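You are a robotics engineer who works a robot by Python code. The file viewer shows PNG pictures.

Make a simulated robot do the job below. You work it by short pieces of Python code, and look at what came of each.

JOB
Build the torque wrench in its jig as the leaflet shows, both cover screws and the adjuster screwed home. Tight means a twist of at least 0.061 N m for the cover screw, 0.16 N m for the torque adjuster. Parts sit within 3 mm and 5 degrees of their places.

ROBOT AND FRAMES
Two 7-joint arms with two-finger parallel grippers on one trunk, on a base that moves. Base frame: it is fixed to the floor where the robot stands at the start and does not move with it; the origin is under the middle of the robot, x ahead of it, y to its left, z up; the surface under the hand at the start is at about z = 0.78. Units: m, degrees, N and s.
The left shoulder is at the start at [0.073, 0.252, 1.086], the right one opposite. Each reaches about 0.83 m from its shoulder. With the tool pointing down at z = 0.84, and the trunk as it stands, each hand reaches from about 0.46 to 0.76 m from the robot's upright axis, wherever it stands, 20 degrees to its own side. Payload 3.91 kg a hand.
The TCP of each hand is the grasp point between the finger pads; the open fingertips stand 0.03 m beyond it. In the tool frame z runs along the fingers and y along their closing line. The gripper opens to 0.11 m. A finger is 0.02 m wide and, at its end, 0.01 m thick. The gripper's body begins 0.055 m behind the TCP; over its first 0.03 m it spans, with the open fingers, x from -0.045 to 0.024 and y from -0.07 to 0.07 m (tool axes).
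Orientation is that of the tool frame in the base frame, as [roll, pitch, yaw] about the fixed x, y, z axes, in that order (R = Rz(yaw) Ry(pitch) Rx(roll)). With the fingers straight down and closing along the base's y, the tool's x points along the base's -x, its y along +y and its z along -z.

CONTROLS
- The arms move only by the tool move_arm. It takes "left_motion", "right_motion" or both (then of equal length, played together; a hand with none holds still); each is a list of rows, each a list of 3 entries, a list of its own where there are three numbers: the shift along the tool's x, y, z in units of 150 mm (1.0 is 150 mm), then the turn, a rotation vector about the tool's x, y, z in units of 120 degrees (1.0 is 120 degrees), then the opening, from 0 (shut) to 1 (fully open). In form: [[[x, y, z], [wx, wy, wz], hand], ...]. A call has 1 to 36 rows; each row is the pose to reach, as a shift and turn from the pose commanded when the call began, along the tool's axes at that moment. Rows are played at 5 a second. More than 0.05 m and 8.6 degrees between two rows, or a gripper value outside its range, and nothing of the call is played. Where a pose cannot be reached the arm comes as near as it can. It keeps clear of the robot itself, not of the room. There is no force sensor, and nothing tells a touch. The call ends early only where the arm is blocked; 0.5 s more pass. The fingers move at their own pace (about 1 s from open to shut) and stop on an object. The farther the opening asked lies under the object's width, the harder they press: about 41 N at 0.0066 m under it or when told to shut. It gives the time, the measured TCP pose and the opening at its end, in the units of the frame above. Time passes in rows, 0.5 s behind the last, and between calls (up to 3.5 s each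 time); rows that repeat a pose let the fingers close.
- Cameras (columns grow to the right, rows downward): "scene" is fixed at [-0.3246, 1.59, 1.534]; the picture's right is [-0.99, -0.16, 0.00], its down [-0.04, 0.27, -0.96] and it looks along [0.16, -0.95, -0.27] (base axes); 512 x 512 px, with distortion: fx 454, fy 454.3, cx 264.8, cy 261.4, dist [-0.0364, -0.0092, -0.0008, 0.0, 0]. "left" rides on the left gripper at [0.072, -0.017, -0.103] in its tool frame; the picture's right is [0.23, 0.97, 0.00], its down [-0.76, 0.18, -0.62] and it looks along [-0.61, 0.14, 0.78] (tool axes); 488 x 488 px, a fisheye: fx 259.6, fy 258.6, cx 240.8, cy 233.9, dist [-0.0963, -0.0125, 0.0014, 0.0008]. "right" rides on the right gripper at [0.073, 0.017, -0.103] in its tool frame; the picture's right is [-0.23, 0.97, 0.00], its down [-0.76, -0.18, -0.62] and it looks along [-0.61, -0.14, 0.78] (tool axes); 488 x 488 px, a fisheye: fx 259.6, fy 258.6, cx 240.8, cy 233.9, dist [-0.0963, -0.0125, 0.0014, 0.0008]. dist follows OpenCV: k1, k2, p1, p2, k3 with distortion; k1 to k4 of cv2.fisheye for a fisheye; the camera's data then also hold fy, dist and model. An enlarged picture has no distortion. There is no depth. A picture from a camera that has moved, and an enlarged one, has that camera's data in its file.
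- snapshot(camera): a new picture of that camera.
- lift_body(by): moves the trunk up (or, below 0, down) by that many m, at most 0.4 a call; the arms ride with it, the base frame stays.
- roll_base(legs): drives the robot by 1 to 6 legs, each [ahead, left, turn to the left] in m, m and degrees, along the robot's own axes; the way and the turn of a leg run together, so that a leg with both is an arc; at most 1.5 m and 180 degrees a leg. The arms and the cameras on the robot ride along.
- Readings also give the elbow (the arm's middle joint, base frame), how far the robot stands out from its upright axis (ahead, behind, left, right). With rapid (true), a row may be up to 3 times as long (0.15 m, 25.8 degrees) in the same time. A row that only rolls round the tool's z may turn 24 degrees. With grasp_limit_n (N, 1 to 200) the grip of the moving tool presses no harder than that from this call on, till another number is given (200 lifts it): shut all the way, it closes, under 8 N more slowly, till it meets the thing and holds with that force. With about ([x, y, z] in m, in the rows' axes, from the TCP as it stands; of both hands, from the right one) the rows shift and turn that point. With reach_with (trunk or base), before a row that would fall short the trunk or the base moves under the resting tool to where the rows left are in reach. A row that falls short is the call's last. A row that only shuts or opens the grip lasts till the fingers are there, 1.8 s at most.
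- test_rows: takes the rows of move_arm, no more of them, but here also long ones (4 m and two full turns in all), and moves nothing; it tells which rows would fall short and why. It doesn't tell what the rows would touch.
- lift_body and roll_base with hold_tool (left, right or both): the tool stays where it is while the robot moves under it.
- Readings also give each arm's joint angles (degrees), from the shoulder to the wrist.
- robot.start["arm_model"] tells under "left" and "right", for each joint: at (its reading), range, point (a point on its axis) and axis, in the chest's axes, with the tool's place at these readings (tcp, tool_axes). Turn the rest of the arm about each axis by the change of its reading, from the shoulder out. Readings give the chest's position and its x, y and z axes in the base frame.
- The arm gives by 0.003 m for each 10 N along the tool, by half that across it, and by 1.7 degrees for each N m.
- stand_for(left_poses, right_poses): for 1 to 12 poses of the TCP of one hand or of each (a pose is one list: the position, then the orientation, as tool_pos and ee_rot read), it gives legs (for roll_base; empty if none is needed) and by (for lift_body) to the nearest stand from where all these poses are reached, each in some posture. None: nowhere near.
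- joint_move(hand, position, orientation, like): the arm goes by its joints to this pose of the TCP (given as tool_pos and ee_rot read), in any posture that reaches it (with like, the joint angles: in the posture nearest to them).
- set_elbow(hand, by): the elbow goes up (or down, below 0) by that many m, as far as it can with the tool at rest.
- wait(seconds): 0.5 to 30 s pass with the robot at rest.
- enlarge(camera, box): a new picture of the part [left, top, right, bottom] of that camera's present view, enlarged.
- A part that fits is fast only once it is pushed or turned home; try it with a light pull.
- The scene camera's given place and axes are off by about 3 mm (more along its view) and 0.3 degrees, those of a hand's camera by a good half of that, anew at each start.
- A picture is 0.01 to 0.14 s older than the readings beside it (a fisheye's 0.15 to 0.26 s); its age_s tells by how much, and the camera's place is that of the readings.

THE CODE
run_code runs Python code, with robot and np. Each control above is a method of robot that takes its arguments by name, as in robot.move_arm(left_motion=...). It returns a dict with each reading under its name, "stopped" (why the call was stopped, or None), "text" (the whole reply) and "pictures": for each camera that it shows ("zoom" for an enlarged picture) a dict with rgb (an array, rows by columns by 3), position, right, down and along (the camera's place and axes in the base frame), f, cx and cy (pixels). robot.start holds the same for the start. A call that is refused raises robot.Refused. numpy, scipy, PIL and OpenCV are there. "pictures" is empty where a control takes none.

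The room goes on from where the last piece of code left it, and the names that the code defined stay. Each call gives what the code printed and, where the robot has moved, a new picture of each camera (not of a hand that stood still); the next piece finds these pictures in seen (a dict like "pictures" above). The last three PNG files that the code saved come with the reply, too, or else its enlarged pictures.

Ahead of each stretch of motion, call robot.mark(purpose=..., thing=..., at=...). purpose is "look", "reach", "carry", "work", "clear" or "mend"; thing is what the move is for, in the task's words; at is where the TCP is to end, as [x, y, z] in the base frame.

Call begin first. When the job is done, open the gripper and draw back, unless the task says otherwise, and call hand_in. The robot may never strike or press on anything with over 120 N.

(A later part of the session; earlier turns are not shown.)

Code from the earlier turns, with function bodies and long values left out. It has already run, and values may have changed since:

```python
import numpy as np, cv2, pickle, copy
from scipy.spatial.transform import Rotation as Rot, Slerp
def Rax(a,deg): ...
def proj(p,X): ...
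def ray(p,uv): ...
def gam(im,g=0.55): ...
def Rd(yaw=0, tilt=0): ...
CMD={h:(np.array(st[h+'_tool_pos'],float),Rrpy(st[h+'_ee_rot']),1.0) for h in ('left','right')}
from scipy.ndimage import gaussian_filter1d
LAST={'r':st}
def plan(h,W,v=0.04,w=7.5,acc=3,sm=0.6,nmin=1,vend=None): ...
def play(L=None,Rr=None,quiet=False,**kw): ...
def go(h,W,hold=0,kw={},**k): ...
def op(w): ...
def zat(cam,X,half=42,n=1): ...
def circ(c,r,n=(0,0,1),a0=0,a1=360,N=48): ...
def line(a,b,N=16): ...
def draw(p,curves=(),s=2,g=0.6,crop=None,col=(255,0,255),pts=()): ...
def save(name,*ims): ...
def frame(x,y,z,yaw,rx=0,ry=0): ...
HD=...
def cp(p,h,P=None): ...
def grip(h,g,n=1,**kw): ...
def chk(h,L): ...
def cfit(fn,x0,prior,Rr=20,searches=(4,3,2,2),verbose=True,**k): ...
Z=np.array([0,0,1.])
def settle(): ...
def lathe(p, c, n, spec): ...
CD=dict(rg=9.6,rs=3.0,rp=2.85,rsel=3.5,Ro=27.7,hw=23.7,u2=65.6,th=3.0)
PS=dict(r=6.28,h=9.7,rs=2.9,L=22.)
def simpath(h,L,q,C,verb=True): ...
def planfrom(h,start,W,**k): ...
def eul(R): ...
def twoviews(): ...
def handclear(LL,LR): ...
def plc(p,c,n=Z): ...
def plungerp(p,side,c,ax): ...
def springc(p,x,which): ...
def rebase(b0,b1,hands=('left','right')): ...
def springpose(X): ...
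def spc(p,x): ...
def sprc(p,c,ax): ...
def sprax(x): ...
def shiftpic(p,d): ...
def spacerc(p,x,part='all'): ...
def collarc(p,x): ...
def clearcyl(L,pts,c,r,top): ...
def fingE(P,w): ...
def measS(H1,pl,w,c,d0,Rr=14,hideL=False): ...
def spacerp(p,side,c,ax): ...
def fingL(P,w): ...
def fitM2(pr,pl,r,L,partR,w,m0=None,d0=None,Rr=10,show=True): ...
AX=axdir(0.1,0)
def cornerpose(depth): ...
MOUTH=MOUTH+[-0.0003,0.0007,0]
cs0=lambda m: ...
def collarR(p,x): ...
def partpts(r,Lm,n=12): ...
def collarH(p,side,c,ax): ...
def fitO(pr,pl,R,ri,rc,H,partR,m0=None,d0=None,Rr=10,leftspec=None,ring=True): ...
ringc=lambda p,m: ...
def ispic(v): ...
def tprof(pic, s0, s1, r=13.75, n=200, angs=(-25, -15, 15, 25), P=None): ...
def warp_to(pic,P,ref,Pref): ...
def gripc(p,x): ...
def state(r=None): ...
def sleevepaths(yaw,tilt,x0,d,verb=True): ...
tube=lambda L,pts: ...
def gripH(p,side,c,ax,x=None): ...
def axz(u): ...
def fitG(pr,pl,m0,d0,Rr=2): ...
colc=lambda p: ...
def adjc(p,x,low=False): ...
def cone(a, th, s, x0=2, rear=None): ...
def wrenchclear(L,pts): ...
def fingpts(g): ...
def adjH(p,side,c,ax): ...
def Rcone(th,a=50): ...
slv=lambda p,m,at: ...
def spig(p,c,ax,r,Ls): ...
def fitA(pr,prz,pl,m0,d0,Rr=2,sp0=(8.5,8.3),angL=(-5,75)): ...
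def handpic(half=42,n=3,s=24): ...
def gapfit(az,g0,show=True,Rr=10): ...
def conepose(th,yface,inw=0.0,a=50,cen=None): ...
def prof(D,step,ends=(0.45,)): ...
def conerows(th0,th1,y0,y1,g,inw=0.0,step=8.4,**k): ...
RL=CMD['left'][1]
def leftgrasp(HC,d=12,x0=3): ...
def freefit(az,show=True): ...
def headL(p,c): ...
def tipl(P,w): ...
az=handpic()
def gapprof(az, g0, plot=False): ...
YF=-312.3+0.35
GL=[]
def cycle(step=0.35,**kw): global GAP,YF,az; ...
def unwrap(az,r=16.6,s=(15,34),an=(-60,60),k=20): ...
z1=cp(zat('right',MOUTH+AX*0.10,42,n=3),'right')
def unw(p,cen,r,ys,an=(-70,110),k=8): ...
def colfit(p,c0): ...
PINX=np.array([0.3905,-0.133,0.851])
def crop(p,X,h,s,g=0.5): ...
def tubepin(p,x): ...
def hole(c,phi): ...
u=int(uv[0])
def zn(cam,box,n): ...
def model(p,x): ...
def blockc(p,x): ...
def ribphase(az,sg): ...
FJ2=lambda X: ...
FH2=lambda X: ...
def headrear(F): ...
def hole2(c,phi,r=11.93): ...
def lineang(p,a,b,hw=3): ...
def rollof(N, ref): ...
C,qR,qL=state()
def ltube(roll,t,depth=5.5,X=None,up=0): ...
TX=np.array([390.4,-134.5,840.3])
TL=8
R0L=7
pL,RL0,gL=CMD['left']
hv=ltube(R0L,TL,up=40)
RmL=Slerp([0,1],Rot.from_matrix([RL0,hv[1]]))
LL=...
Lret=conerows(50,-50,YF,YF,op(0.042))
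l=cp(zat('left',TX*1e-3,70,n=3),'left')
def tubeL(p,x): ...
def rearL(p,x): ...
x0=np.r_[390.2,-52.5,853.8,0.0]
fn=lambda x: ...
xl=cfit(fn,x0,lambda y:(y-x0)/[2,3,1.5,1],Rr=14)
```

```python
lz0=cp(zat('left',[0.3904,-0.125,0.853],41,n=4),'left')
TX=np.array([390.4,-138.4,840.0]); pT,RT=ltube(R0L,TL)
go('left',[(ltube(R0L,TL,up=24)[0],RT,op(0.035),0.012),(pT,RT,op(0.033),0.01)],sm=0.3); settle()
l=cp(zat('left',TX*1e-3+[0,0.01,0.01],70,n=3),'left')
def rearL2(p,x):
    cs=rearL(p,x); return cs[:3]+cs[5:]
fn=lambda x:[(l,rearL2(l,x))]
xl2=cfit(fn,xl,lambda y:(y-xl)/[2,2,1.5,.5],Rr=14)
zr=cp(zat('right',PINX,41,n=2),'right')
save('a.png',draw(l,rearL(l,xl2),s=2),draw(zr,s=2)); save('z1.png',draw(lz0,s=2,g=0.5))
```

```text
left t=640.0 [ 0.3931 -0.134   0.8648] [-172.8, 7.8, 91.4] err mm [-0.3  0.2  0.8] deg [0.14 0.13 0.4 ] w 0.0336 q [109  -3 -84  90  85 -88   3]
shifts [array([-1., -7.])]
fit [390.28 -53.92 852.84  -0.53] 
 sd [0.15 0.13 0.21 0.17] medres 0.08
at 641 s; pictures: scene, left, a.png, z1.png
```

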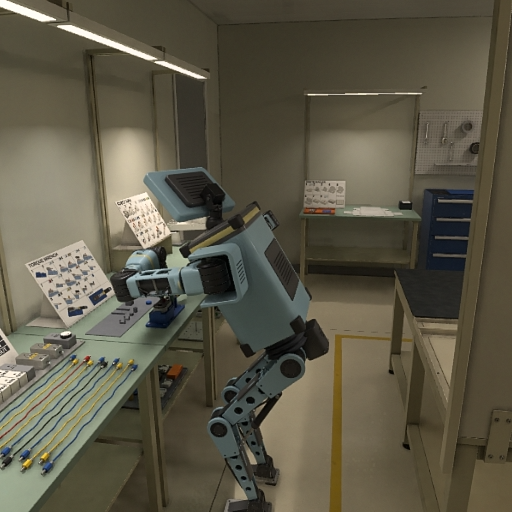

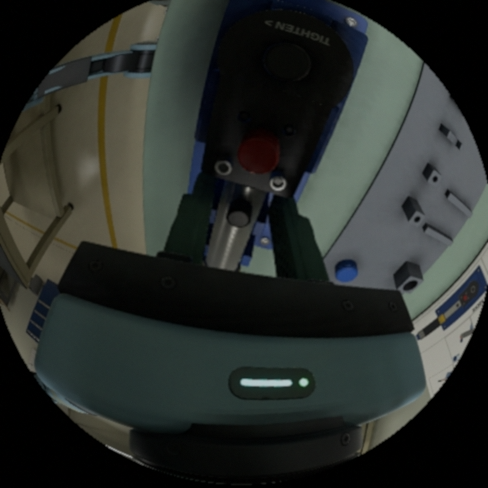

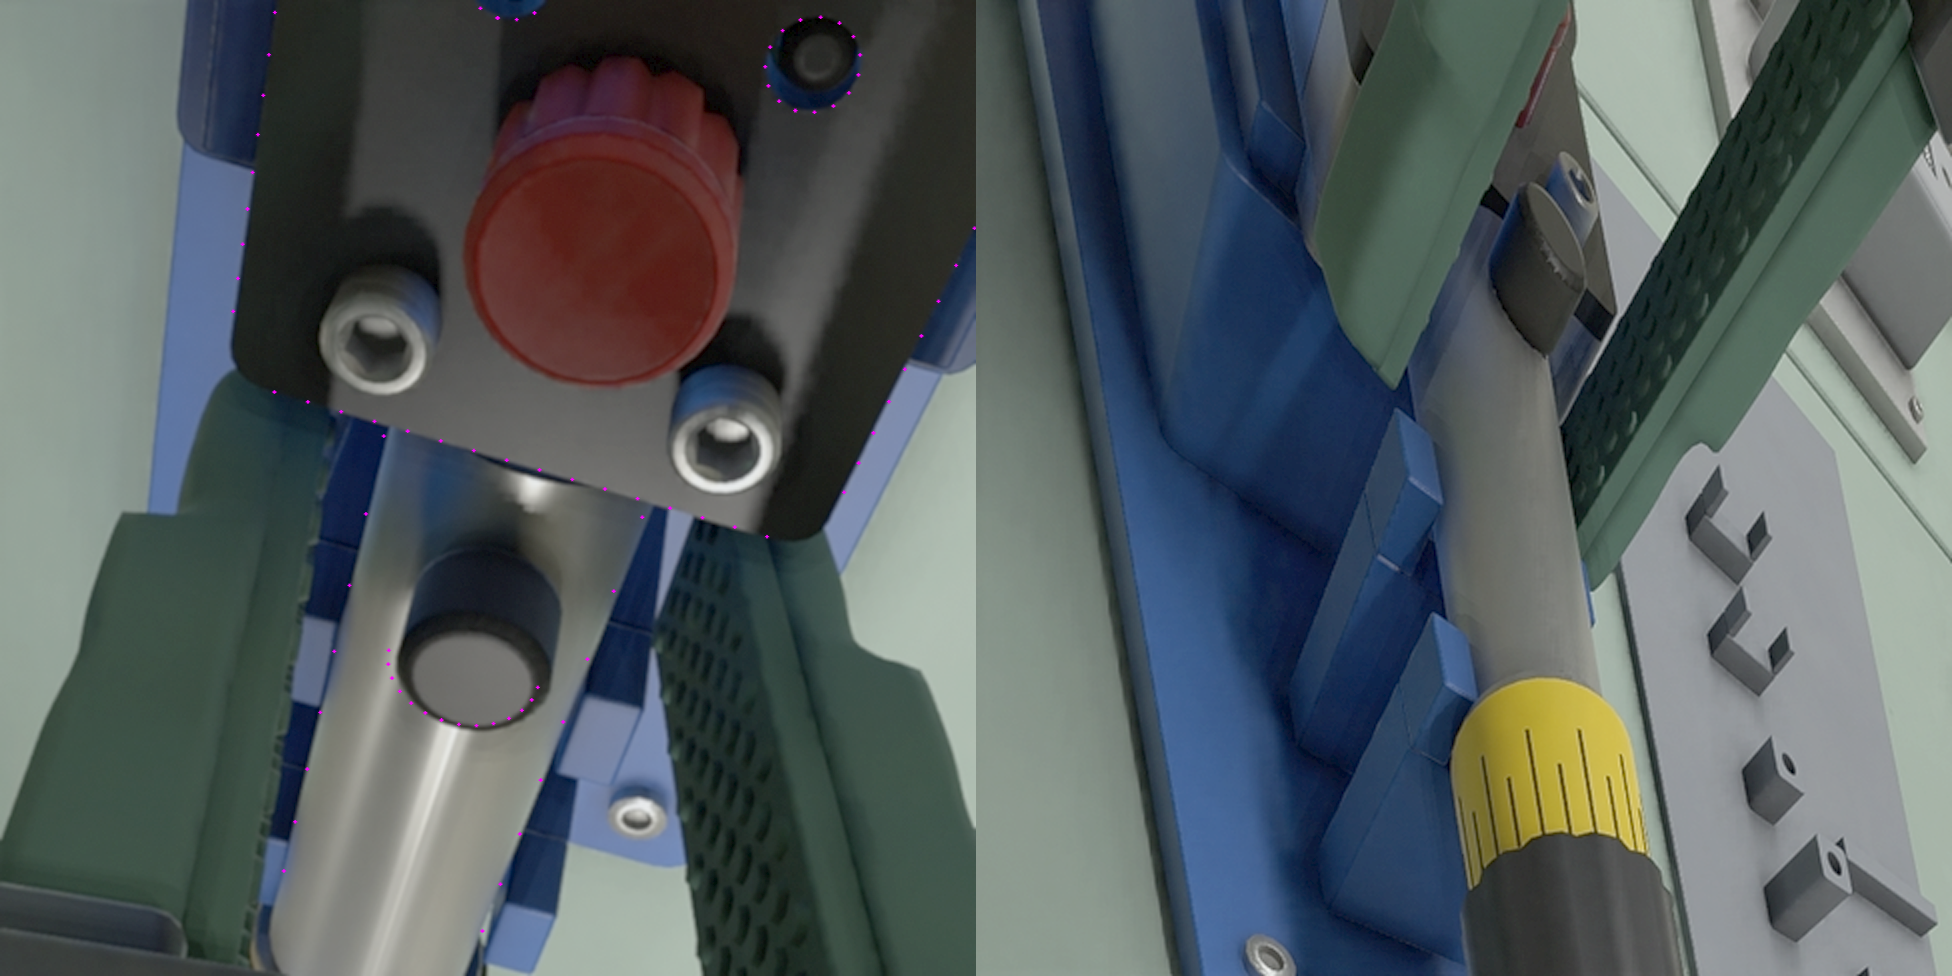

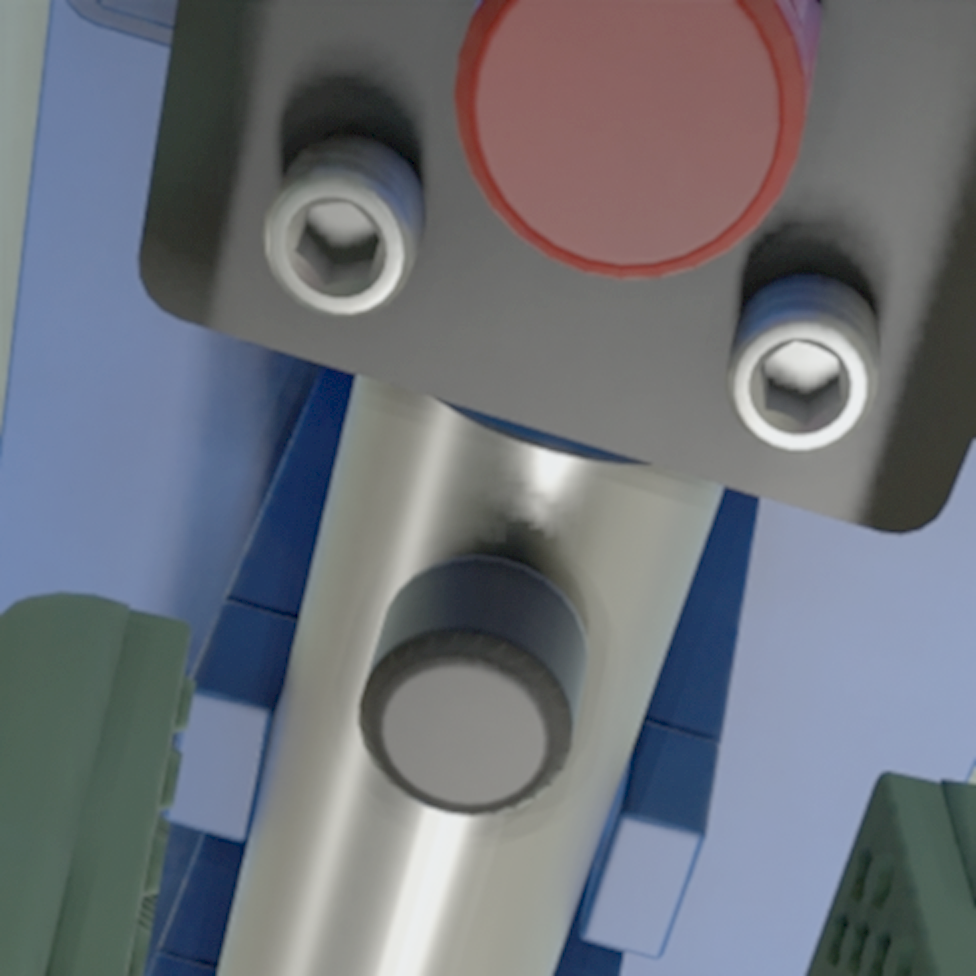

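```python
def colphase(p,an=(-90,10),show=None):
    c=colfit(p,np.array([390.3,-227.,839.])); U=unw(p,c[[0,2]],15.46,(c[1]+12.5,c[1]+16.5),an=an).astype(float).mean((0,2)); t=np.arange(an[0],an[1],0.2)
    U=U-gaussian_filter1d(U,15); z=np.sum(np.maximum(-U,0)**2*np.exp(1j*np.radians(t)*12)); ph_=np.degrees(np.angle(z))/12%30; print('collar at',c.round(2),'long tick phase %.2f'%ph_); return ph_
zc0=cp(zat('right',MOUTH+AX*0.095,41,n=2),'right'); ph0=colphase(zc0)
TX=np.array([390.1,-138.4,839.4])
robot.mark(purpose='mend',thing='tube (rolled back to its place and pressed home)',at=[float(v) for v in ltube(R0L-14.5,TL,depth=4.9)[0]])
grip('left',0.0,grasp_limit_n=40)
ro=[(*ltube(R0L-14.5*u_,TL,depth=4.9),0.0) for u_ in (0.12,0.38,0.66,0.9,1.0)]
play(ro,None); settle()
zc1=cp(zat('right',MOUTH+AX*0.095,41,n=2),'right'); ph1=colphase(zc1)
l=cp(zat('left',TX*1e-3+[0,0.01,0.01],70,n=3),'left')
save('a.png',draw(l,s=2),draw(zc1,s=2))
```

```text
collar at [ 390.43 -228.57  839.58] long tick phase 11.99
left t=641.1 [ 0.3927 -0.1339  0.8649] [-172.6, 7.7, 91.4] err mm [-0.7  0.3  0.9] deg [0.23 0.33 0.37] w 0.0235 q [109  -3 -84  90  85 -88   3]
left t=642.4 [ 0.3883 -0.1332  0.8643] [172.6, 8.0, 89.2] err mm [1.4 1.  0.3] deg [-0.07  0.17  0.23] w 0.0234 q [112  -3 -90 100  73 -86  12]
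collar at [ 391.18 -228.59  839.94] long tick phase 28.60
at 643 s; pictures: scene, left, a.png
```

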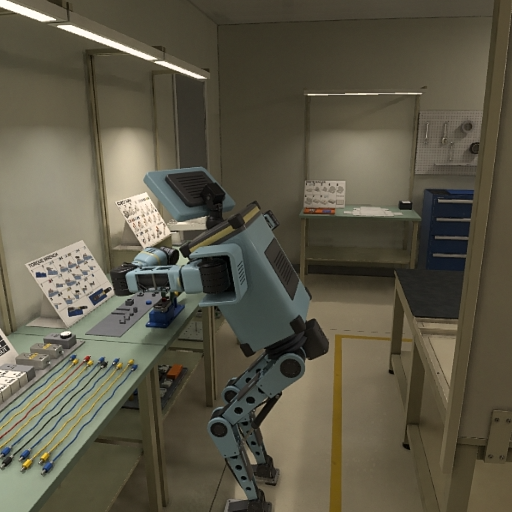

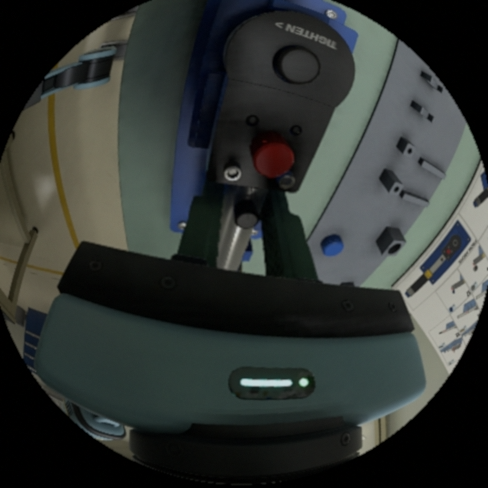

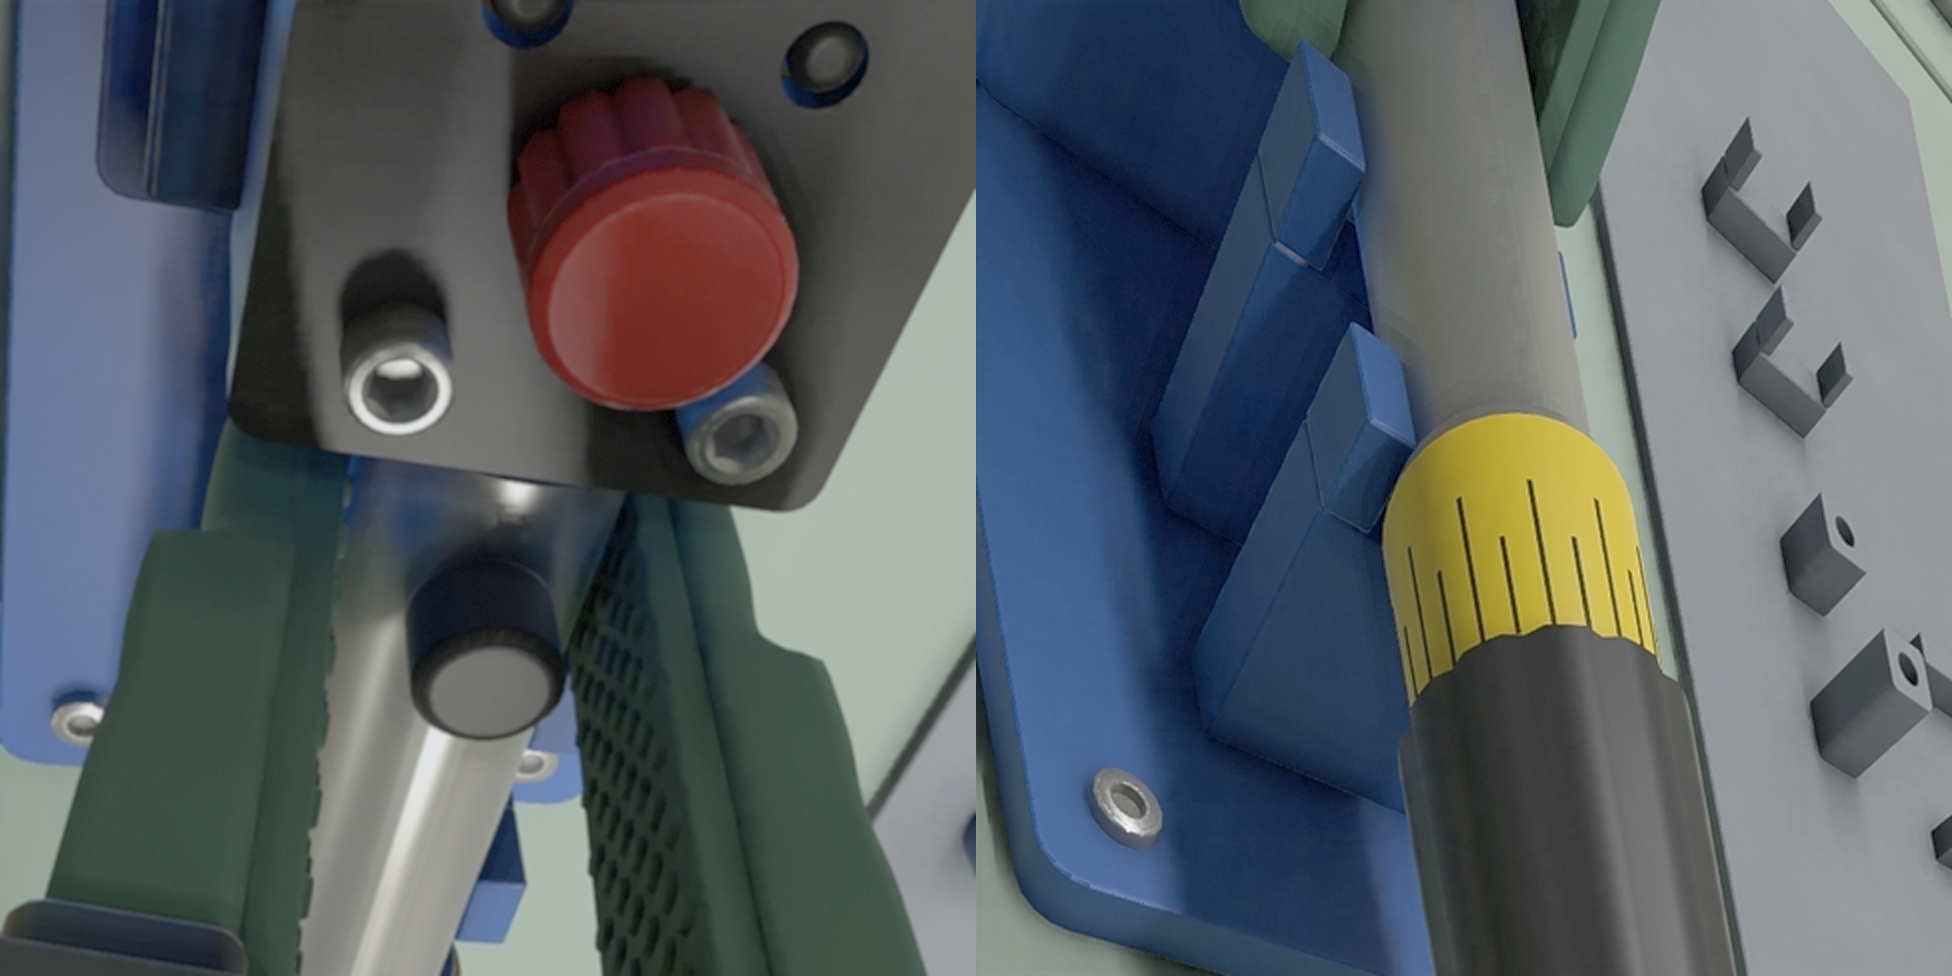

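```python
def rearL3(p,x):
    F=frame(x[0],x[1],x[2],-90+x[3],x[5],x[4]); u=CD['u2']
    return [F(line([u,-20,0],[u,20,0],16)),F(line([35,24,0],[60,24,0],10)),F(line([35,-24,0],[60,-24,0],10))]+[F(circ([HD['up'],s*HD['vp'],0],CD['rp'],N=16)) for s in (1,-1)]
RLh=R0L-15.6; TX=np.array([389.5,-138.4,839.3]); pT,RT=ltube(RLh,TL,depth=4.9)
play([(pT+[0,0.0008,0],RT,0.),(pT+[0,0.0025,0],RT,0.),(pT+[0,0.004,0],RT,0.),(pT+[0,0.0045,0],RT,0.)],None); settle()
lP=cp(zat('left',[0.3904,-0.125,0.853],41,n=3),'left'); zcP=cp(zat('right',MOUTH+AX*0.095,41,n=2),'right'); colphase(zcP)
play([(pT+[0,0.003,0],RT,0.),(pT+[0,0.0014,0],RT,0.)],None); settle()
zc1=cp(zat('right',MOUTH+AX*0.095,41,n=2),'right'); ph1=colphase(zc1)
l=cp(zat('left',TX*1e-3+[0,0.03,0.01],90,n=3),'left'); x0=np.r_[xl2,0,0]; fn=lambda x:[(l,rearL3(l,x))]
xl3=cfit(fn,x0,lambda y:(y-x0)/[2,2,1.5,1,3,1],Rr=14)
save('a.png',draw(l,rearL3(l,xl3),s=2),draw(lP,s=2,g=0.5))
```

```text
left t=643.8 [ 0.3864 -0.1314  0.8645] [171.5, 8.1, 89.1] err mm [ 0.6 -1.7  0.7] deg [-0.19  0.18  0.28] w 0.0234 q [112  -2 -90 101  72 -86  13]
collar at [ 390.87 -226.43  840.3 ] long tick phase 27.78
left t=644.8 [ 0.3863 -0.1315  0.8645] [171.4, 8.0, 89.2] err mm [0.5 1.3 0.7] deg [-0.09  0.08  0.39] w 0.0234 q [112  -3 -90 101  72 -86  13]
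collar at [ 390.91 -226.87  840.19] long tick phase 27.92
shifts [array([-1., -1.])]
fit [390.21 -53.88 852.67  -0.81   0.41  -0.07] 
 sd [0.25 0.19 0.52 0.27 0.49 0.38] medres 0.03
at 645 s; pictures: scene, a.png
```

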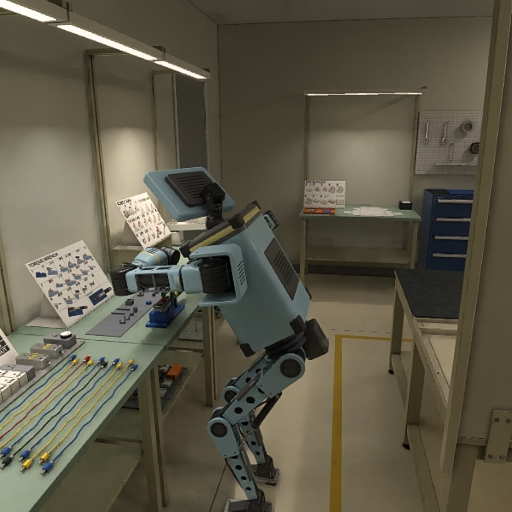

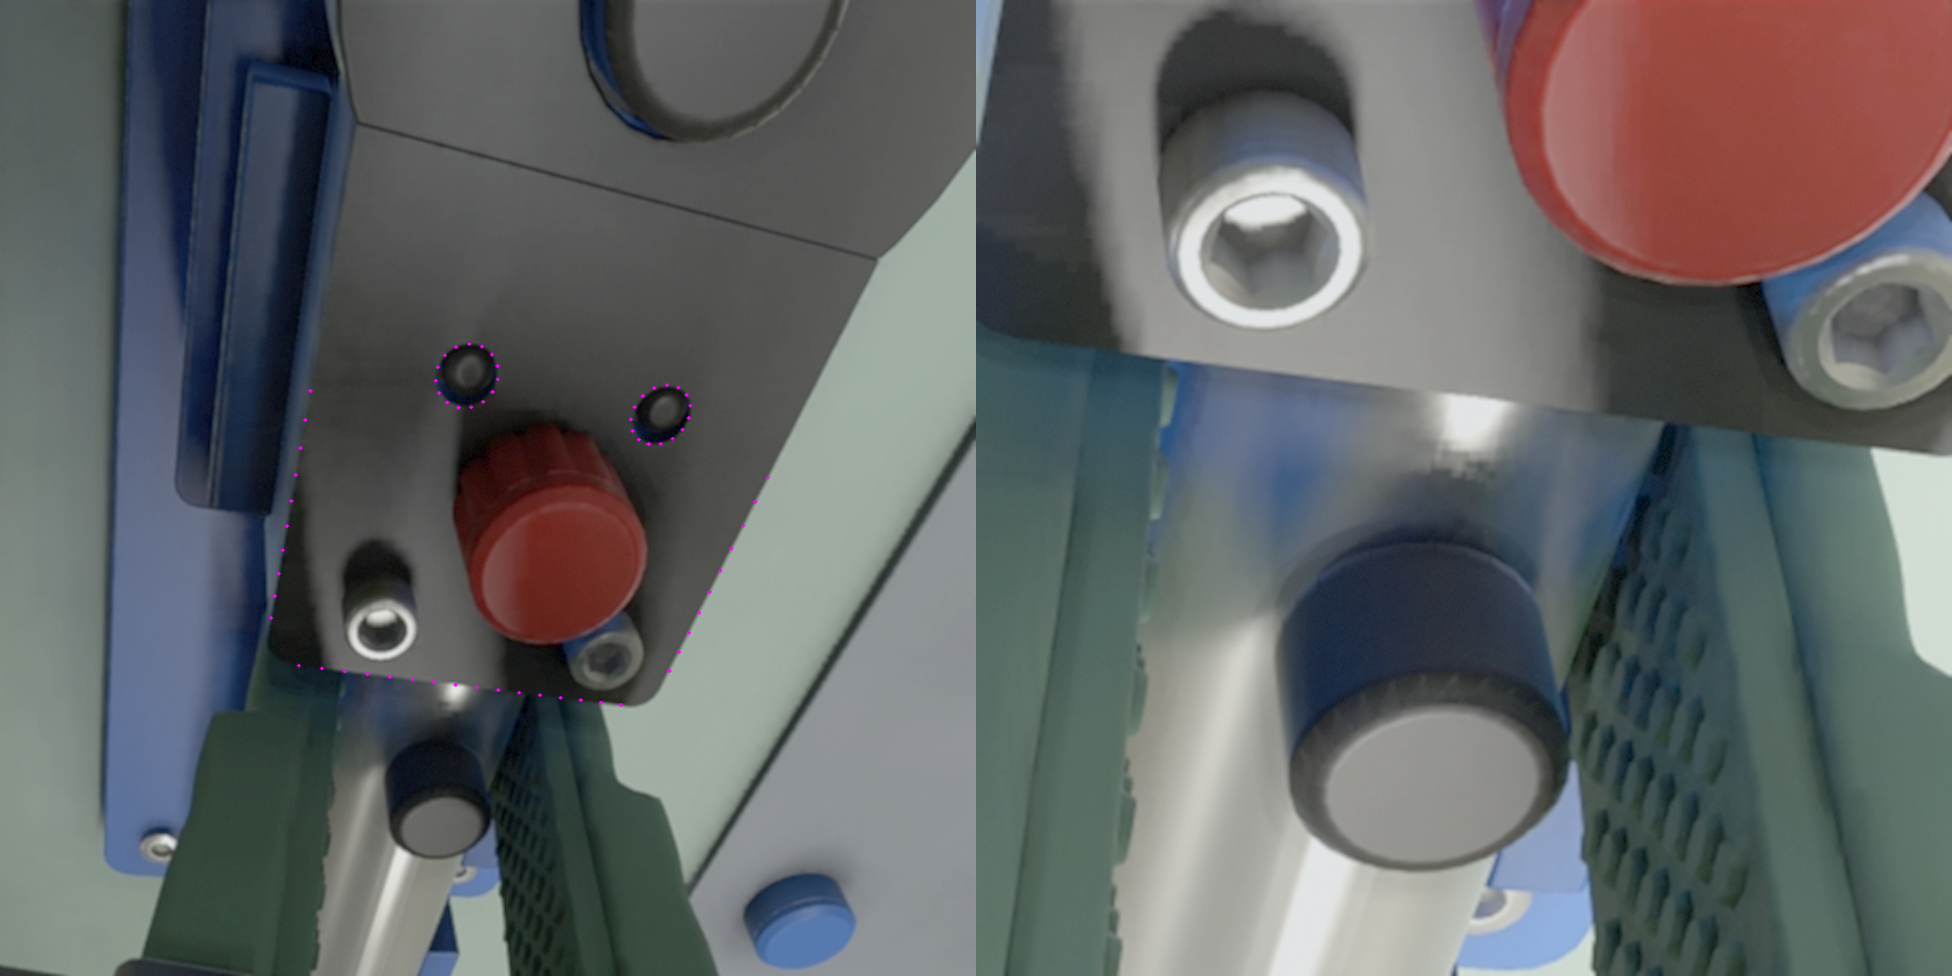

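```python
lQ0=cp(zat('left',[0.3904,-0.125,0.853],41,n=3),'left'); PQ0=CMD['left'][:2]
play([(pT+[0,y_*1e-3,0],RT,0.) for y_ in (2.6,4.5,6.0,6.6)],None); settle()
lQ1=cp(zat('left',[0.3904,-0.125,0.853],41,n=3),'left'); colphase(cp(zat('right',MOUTH+AX*0.095,41,n=2),'right'))
play([(pT+[0,y_*1e-3,0],RT,0.) for y_ in (4.8,2.8)],None); settle()
lQ2=cp(zat('left',[0.3904,-0.125,0.853],41,n=3),'left'); colphase(cp(zat('right',MOUTH+AX*0.095,41,n=2),'right'))
def warpL(pic,ref):
    P=CMD['left'][:2]; a=cp(pic,'left',P); b=cp(ref,'left',P); H,W=b['rgb'].shape[:2]; uv=np.stack(np.meshgrid(np.arange(W),np.arange(H)),-1).astype(float)
    m=proj(a,b['position']+ray(b,uv)).astype(np.float32); return cv2.remap(a['rgb'],m[...,0],m[...,1],cv2.INTER_CUBIC)
save('a.png',*[gam(warpL(q_,lP),0.5) for q_ in (lP,lQ0,lQ1,lQ2)])
xf,im1=freefit(handpic(50,2,14)); save('z1.png',im1)
```

```text
left t=646.2 [ 0.3862 -0.1313  0.8645] [171.4, 8.2, 89.1] err mm [ 0.4 -3.7  0.7] deg [-0.29  0.09  0.29] w 0.0234 q [112  -2 -90 101  72 -86  14]
collar at [ 390.78 -226.19  840.55] long tick phase 28.12
left t=647.3 [ 0.3862 -0.1313  0.8645] [171.4, 8.2, 89.0] err mm [0.4 0.1 0.7] deg [-0.29  0.09  0.19] w 0.0234 q [112  -2 -90 101  72 -86  13]
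collar at [ 391.03 -226.91  840.33] long tick phase 28.34
adjuster rear at [ 392.52 -334.11  838.79] off [2.82 0.7  0.09] tool [-0.82  1.88  2.06]
at 648 s; pictures: scene, a.png, z1.png
```

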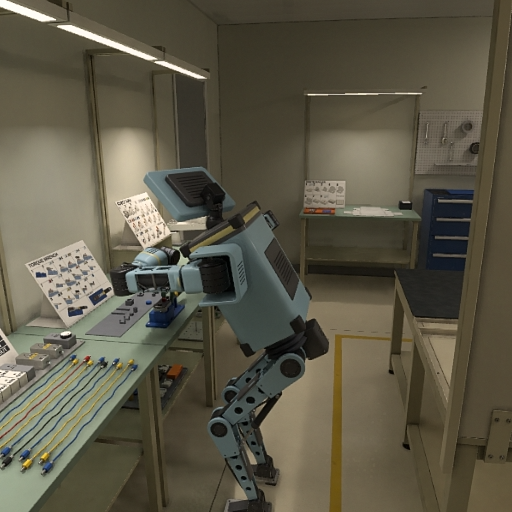

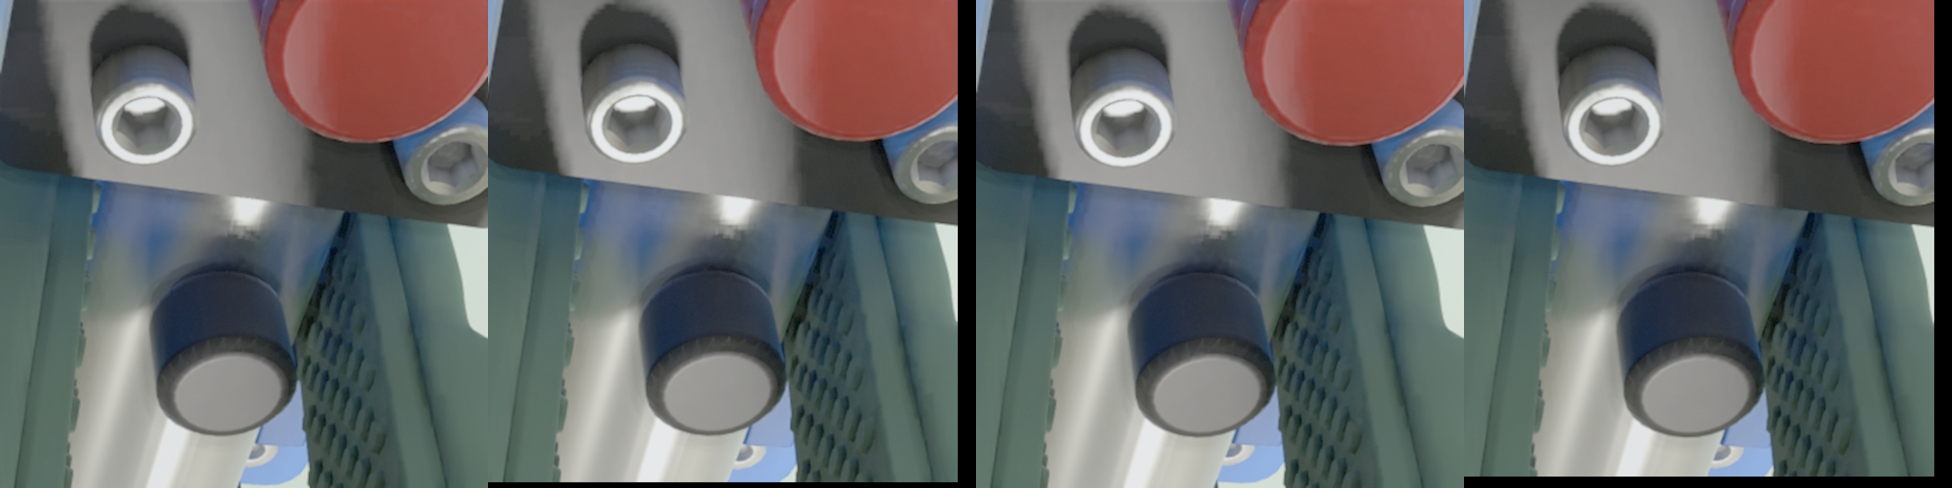

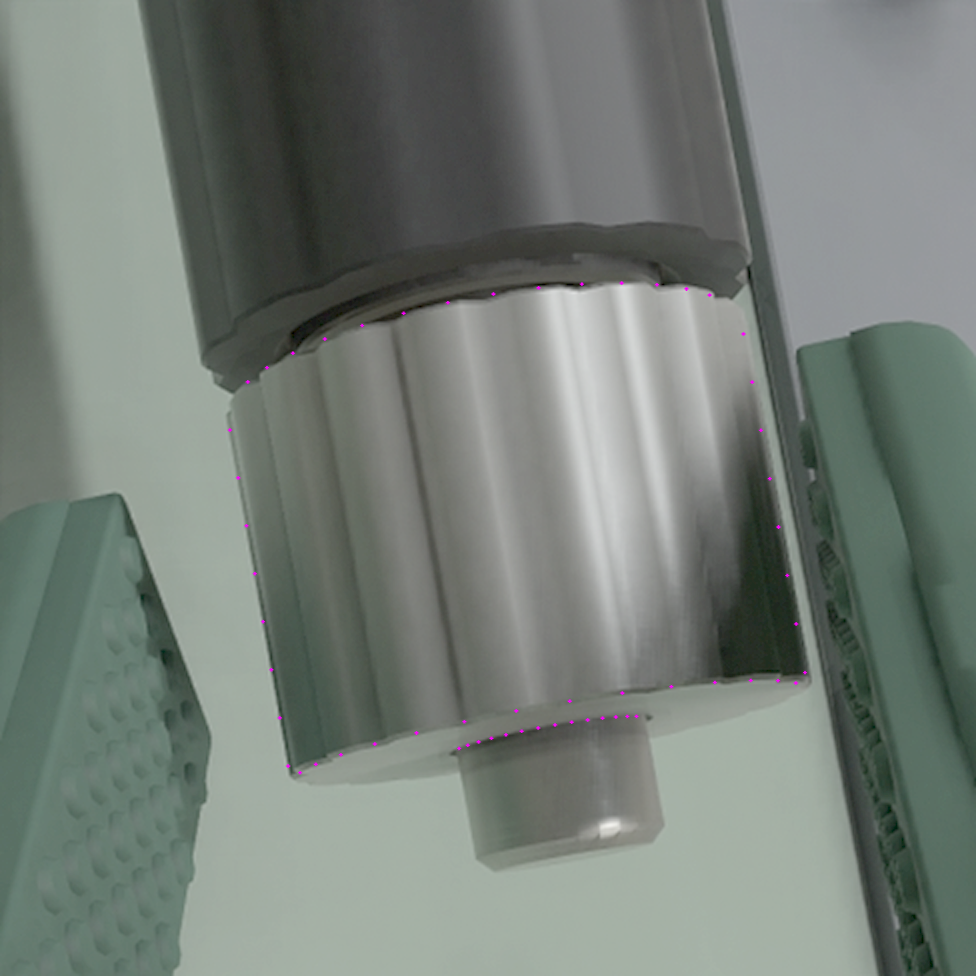

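```python
CEN=np.array([391.5,0,839.3]); YF=-310.1
def sgap(az):
    U=unwrap(az,r=17.0,s=(20,31),an=(-24,24),k=40).astype(float); s=np.arange(31,20,-1/40)
    g_=gaussian_filter1d(U.mean(2),2,axis=0); d=np.gradient(g_,axis=0); sb=np.median(s[np.argmax(d,0)])
    return sb,U.mean(1),s
UW=[]
def cycle2(first=False,th1=50,**kw):
    global YF,az
    p,R,g=CMD['right']; o=op(0.043)
    L=([(*conepose(-50,YF),o)] if first else [(p,R,o)]+conerows(50,-50,YF,YF,o))+[(*conepose(-50,YF),0.0)]+conerows(-50,th1,YF,YF+0.55,0.0)
    r=play(None,L,**kw); az=handpic(n=2); az['_P']=CMD['right'][:2]; UW.append(az); YF+=0.41
    print('   body edge %.2f'%sgap(az)[0],'left',r['left_tool_pos'],r['left_ee_rot']); colphase(cp(zat('right',MOUTH+AX*0.095,41,n=1),'right'),an=(10,110)); return r
robot.mark(purpose='work',thing='torque adjuster',at=[float(v) for v in conepose(50,YF+1.2)[0]])
for i in range(3):
    r=cycle2(first=(i==0))
    if r['stopped']: break
save('a.png',*[unwrap(q_,r=17,s=(20,30),k=40) for q_ in [GL[-1][0]]+UW])
```

```text
right t=652.3 [ 0.4079 -0.3397  0.8515] [-122.9, -24.5, 57.7] err mm [ 0.2 -0.  -1.4] deg [-0.   -0.18  0.36] w 0.0336 q [  85   62  -65   85  131 -105  133]
   body edge 24.03 left [0.3881, -0.1314, 0.8626] [171.6, 7.7, 89.3]
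collar at [ 391.17 -226.74  839.76] long tick phase 6.48
right t=660.1 [ 0.4061 -0.3398  0.8517] [-122.7, -24.6, 57.5] err mm [-1.6 -0.5 -1.2] deg [ 0.18 -0.08  0.25] w 0.0332 q [  85   62  -65   85  132 -105  133]
   body edge 24.40 left [0.3881, -0.1314, 0.8627] [171.6, 7.6, 89.3]
collar at [ 391.81 -226.7   840.18] long tick phase 3.88
right t=667.9 [ 0.4082 -0.3399  0.8519] [-122.8, -24.4, 57.5] err mm [ 0.5 -1.  -1. ] deg [-0.04 -0.05  0.2 ] w 0.0325 q [  84   62  -63   85  131 -105  134]
   body edge 24.20 left [0.3883, -0.1313, 0.8626] [171.6, 7.8, 89.1]
collar at [ 391.22 -226.71  839.95] long tick phase 4.12
at 668 s; pictures: scene, right, a.png
```

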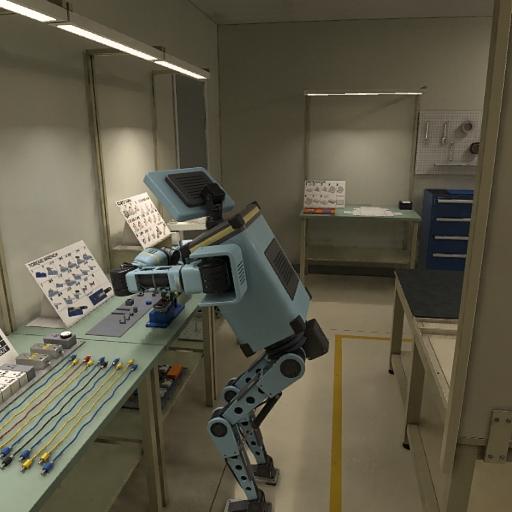

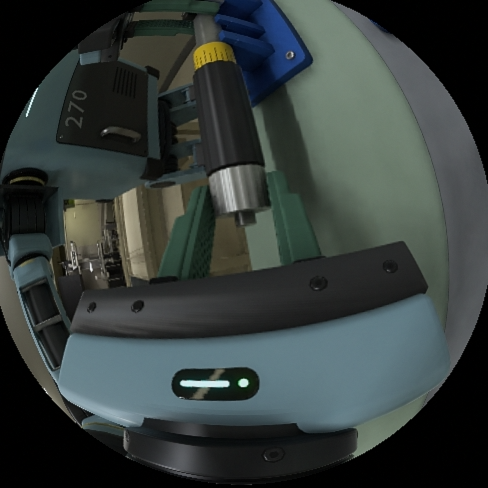

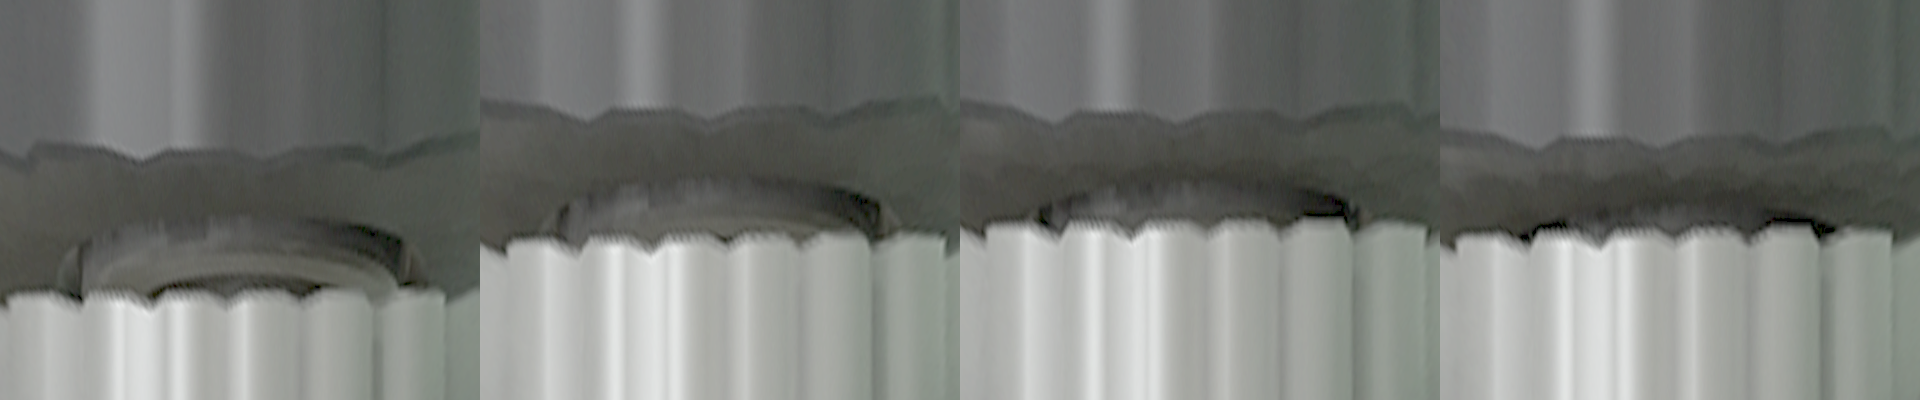

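```python
settle(); print(LAST['r']['left_gripper_width'],LAST['r']['left_tool_pos'],LAST['r']['left_ee_rot'])
zc=cp(zat('right',MOUTH+AX*0.095,41,n=2),'right'); colphase(zc,an=(10,110))
zh2=cp(zn('right',[u-18,0,u+28,46],3),'right')
l=cp(zat('left',TX*1e-3+[0,0.03,0.01],90,n=3),'left'); x0=xl3.copy(); fn=lambda x:[(l,rearL3(l,x))]
xl4=cfit(fn,x0,lambda y:(y-x0)/[2,2,1.5,1,3,1],Rr=14)
save('a.png',draw(l,rearL3(l,xl4),s=2),draw(zh2,s=2,g=0.5))
```

```text
0.0228 [0.3883, -0.1313, 0.8626] [171.7, 7.9, 89.2]
collar at [ 391.2  -226.69  839.92] long tick phase 3.82
shifts [array([ 2., -4.])]
fit [390.08 -52.54 853.34  -0.75   0.24  -0.35] 
 sd [0.28 0.21 0.56 0.31 0.52 0.43] medres 0.06
at 668 s; pictures: scene, a.png
```

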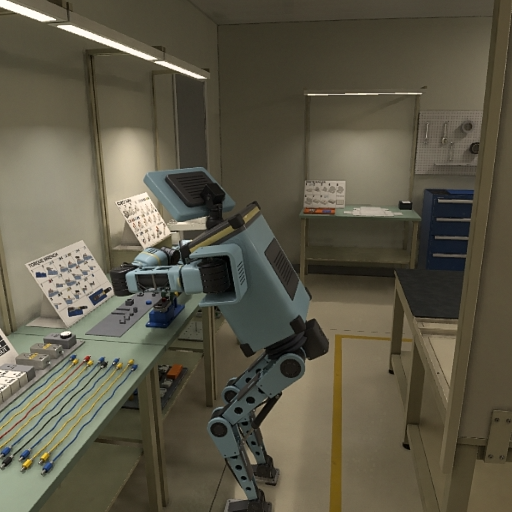

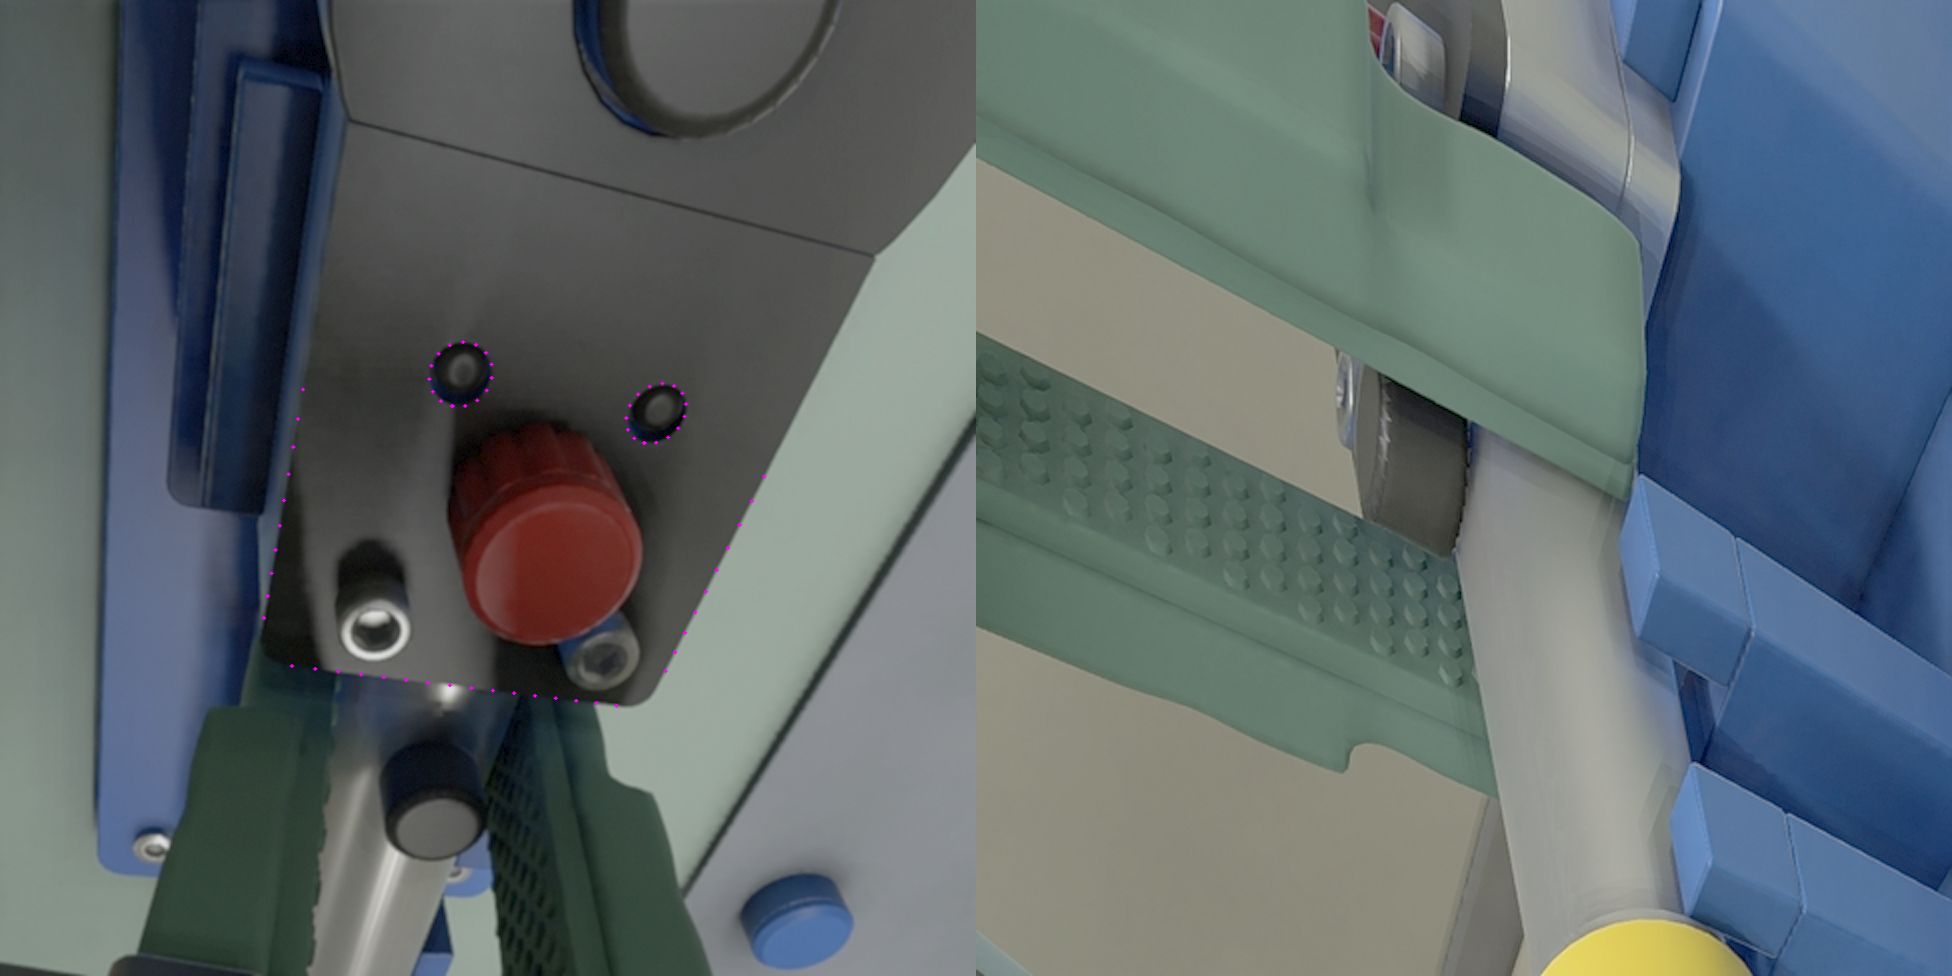

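```python
colphase(z1,an=(10,110))
def lshot(): return cp(zn('left',[120,0,400,280],2),'left')
def lroll(ref,cur,h='left'):
    # rigid turn of the camera against the static background, from feature flow
    g0=cv2.cvtColor(gam(ref['rgb'],0.5),cv2.COLOR_RGB2GRAY); g1=cv2.cvtColor(gam(cur['rgb'],0.5),cv2.COLOR_RGB2GRAY)
    return g0,g1
L0=lshot()
def bg(cam,n=3):
    ps=[robot.snapshot(camera=cam)['pictures'][cam] for _ in range(n)]; p=dict(ps[0]); p['rgb']=np.mean([q['rgb'] for q in ps],0).round().astype(np.uint8); return p
BL0=bg('left'); BR0=bg('right')
r=cycle2(); settle(); BL1=bg('left'); BR1=bg('right')
save('a.png',*[unwrap(q_,r=17,s=(20,30),k=40) for q_ in UW[-3:]]); save('z1.png',draw(BL0,s=2,g=0.5),draw(BR0,s=2,g=0.5))
```

```text
collar at [ 390.17 -227.88  839.03] long tick phase 14.66
right t=676.2 [ 0.407  -0.3388  0.852 ] [-122.8, -24.4, 57.5] err mm [-0.7 -0.3 -0.9] deg [-0.04 -0.05  0.2 ] w 0.0328 q [  82   61  -60   85  130 -106  134]
   body edge 23.46 left [0.3884, -0.1314, 0.8628] [171.5, 7.8, 89.0]
collar at [ 390.38 -227.07  839.26] long tick phase 5.72
at 677 s; pictures: scene, a.png, z1.png
```

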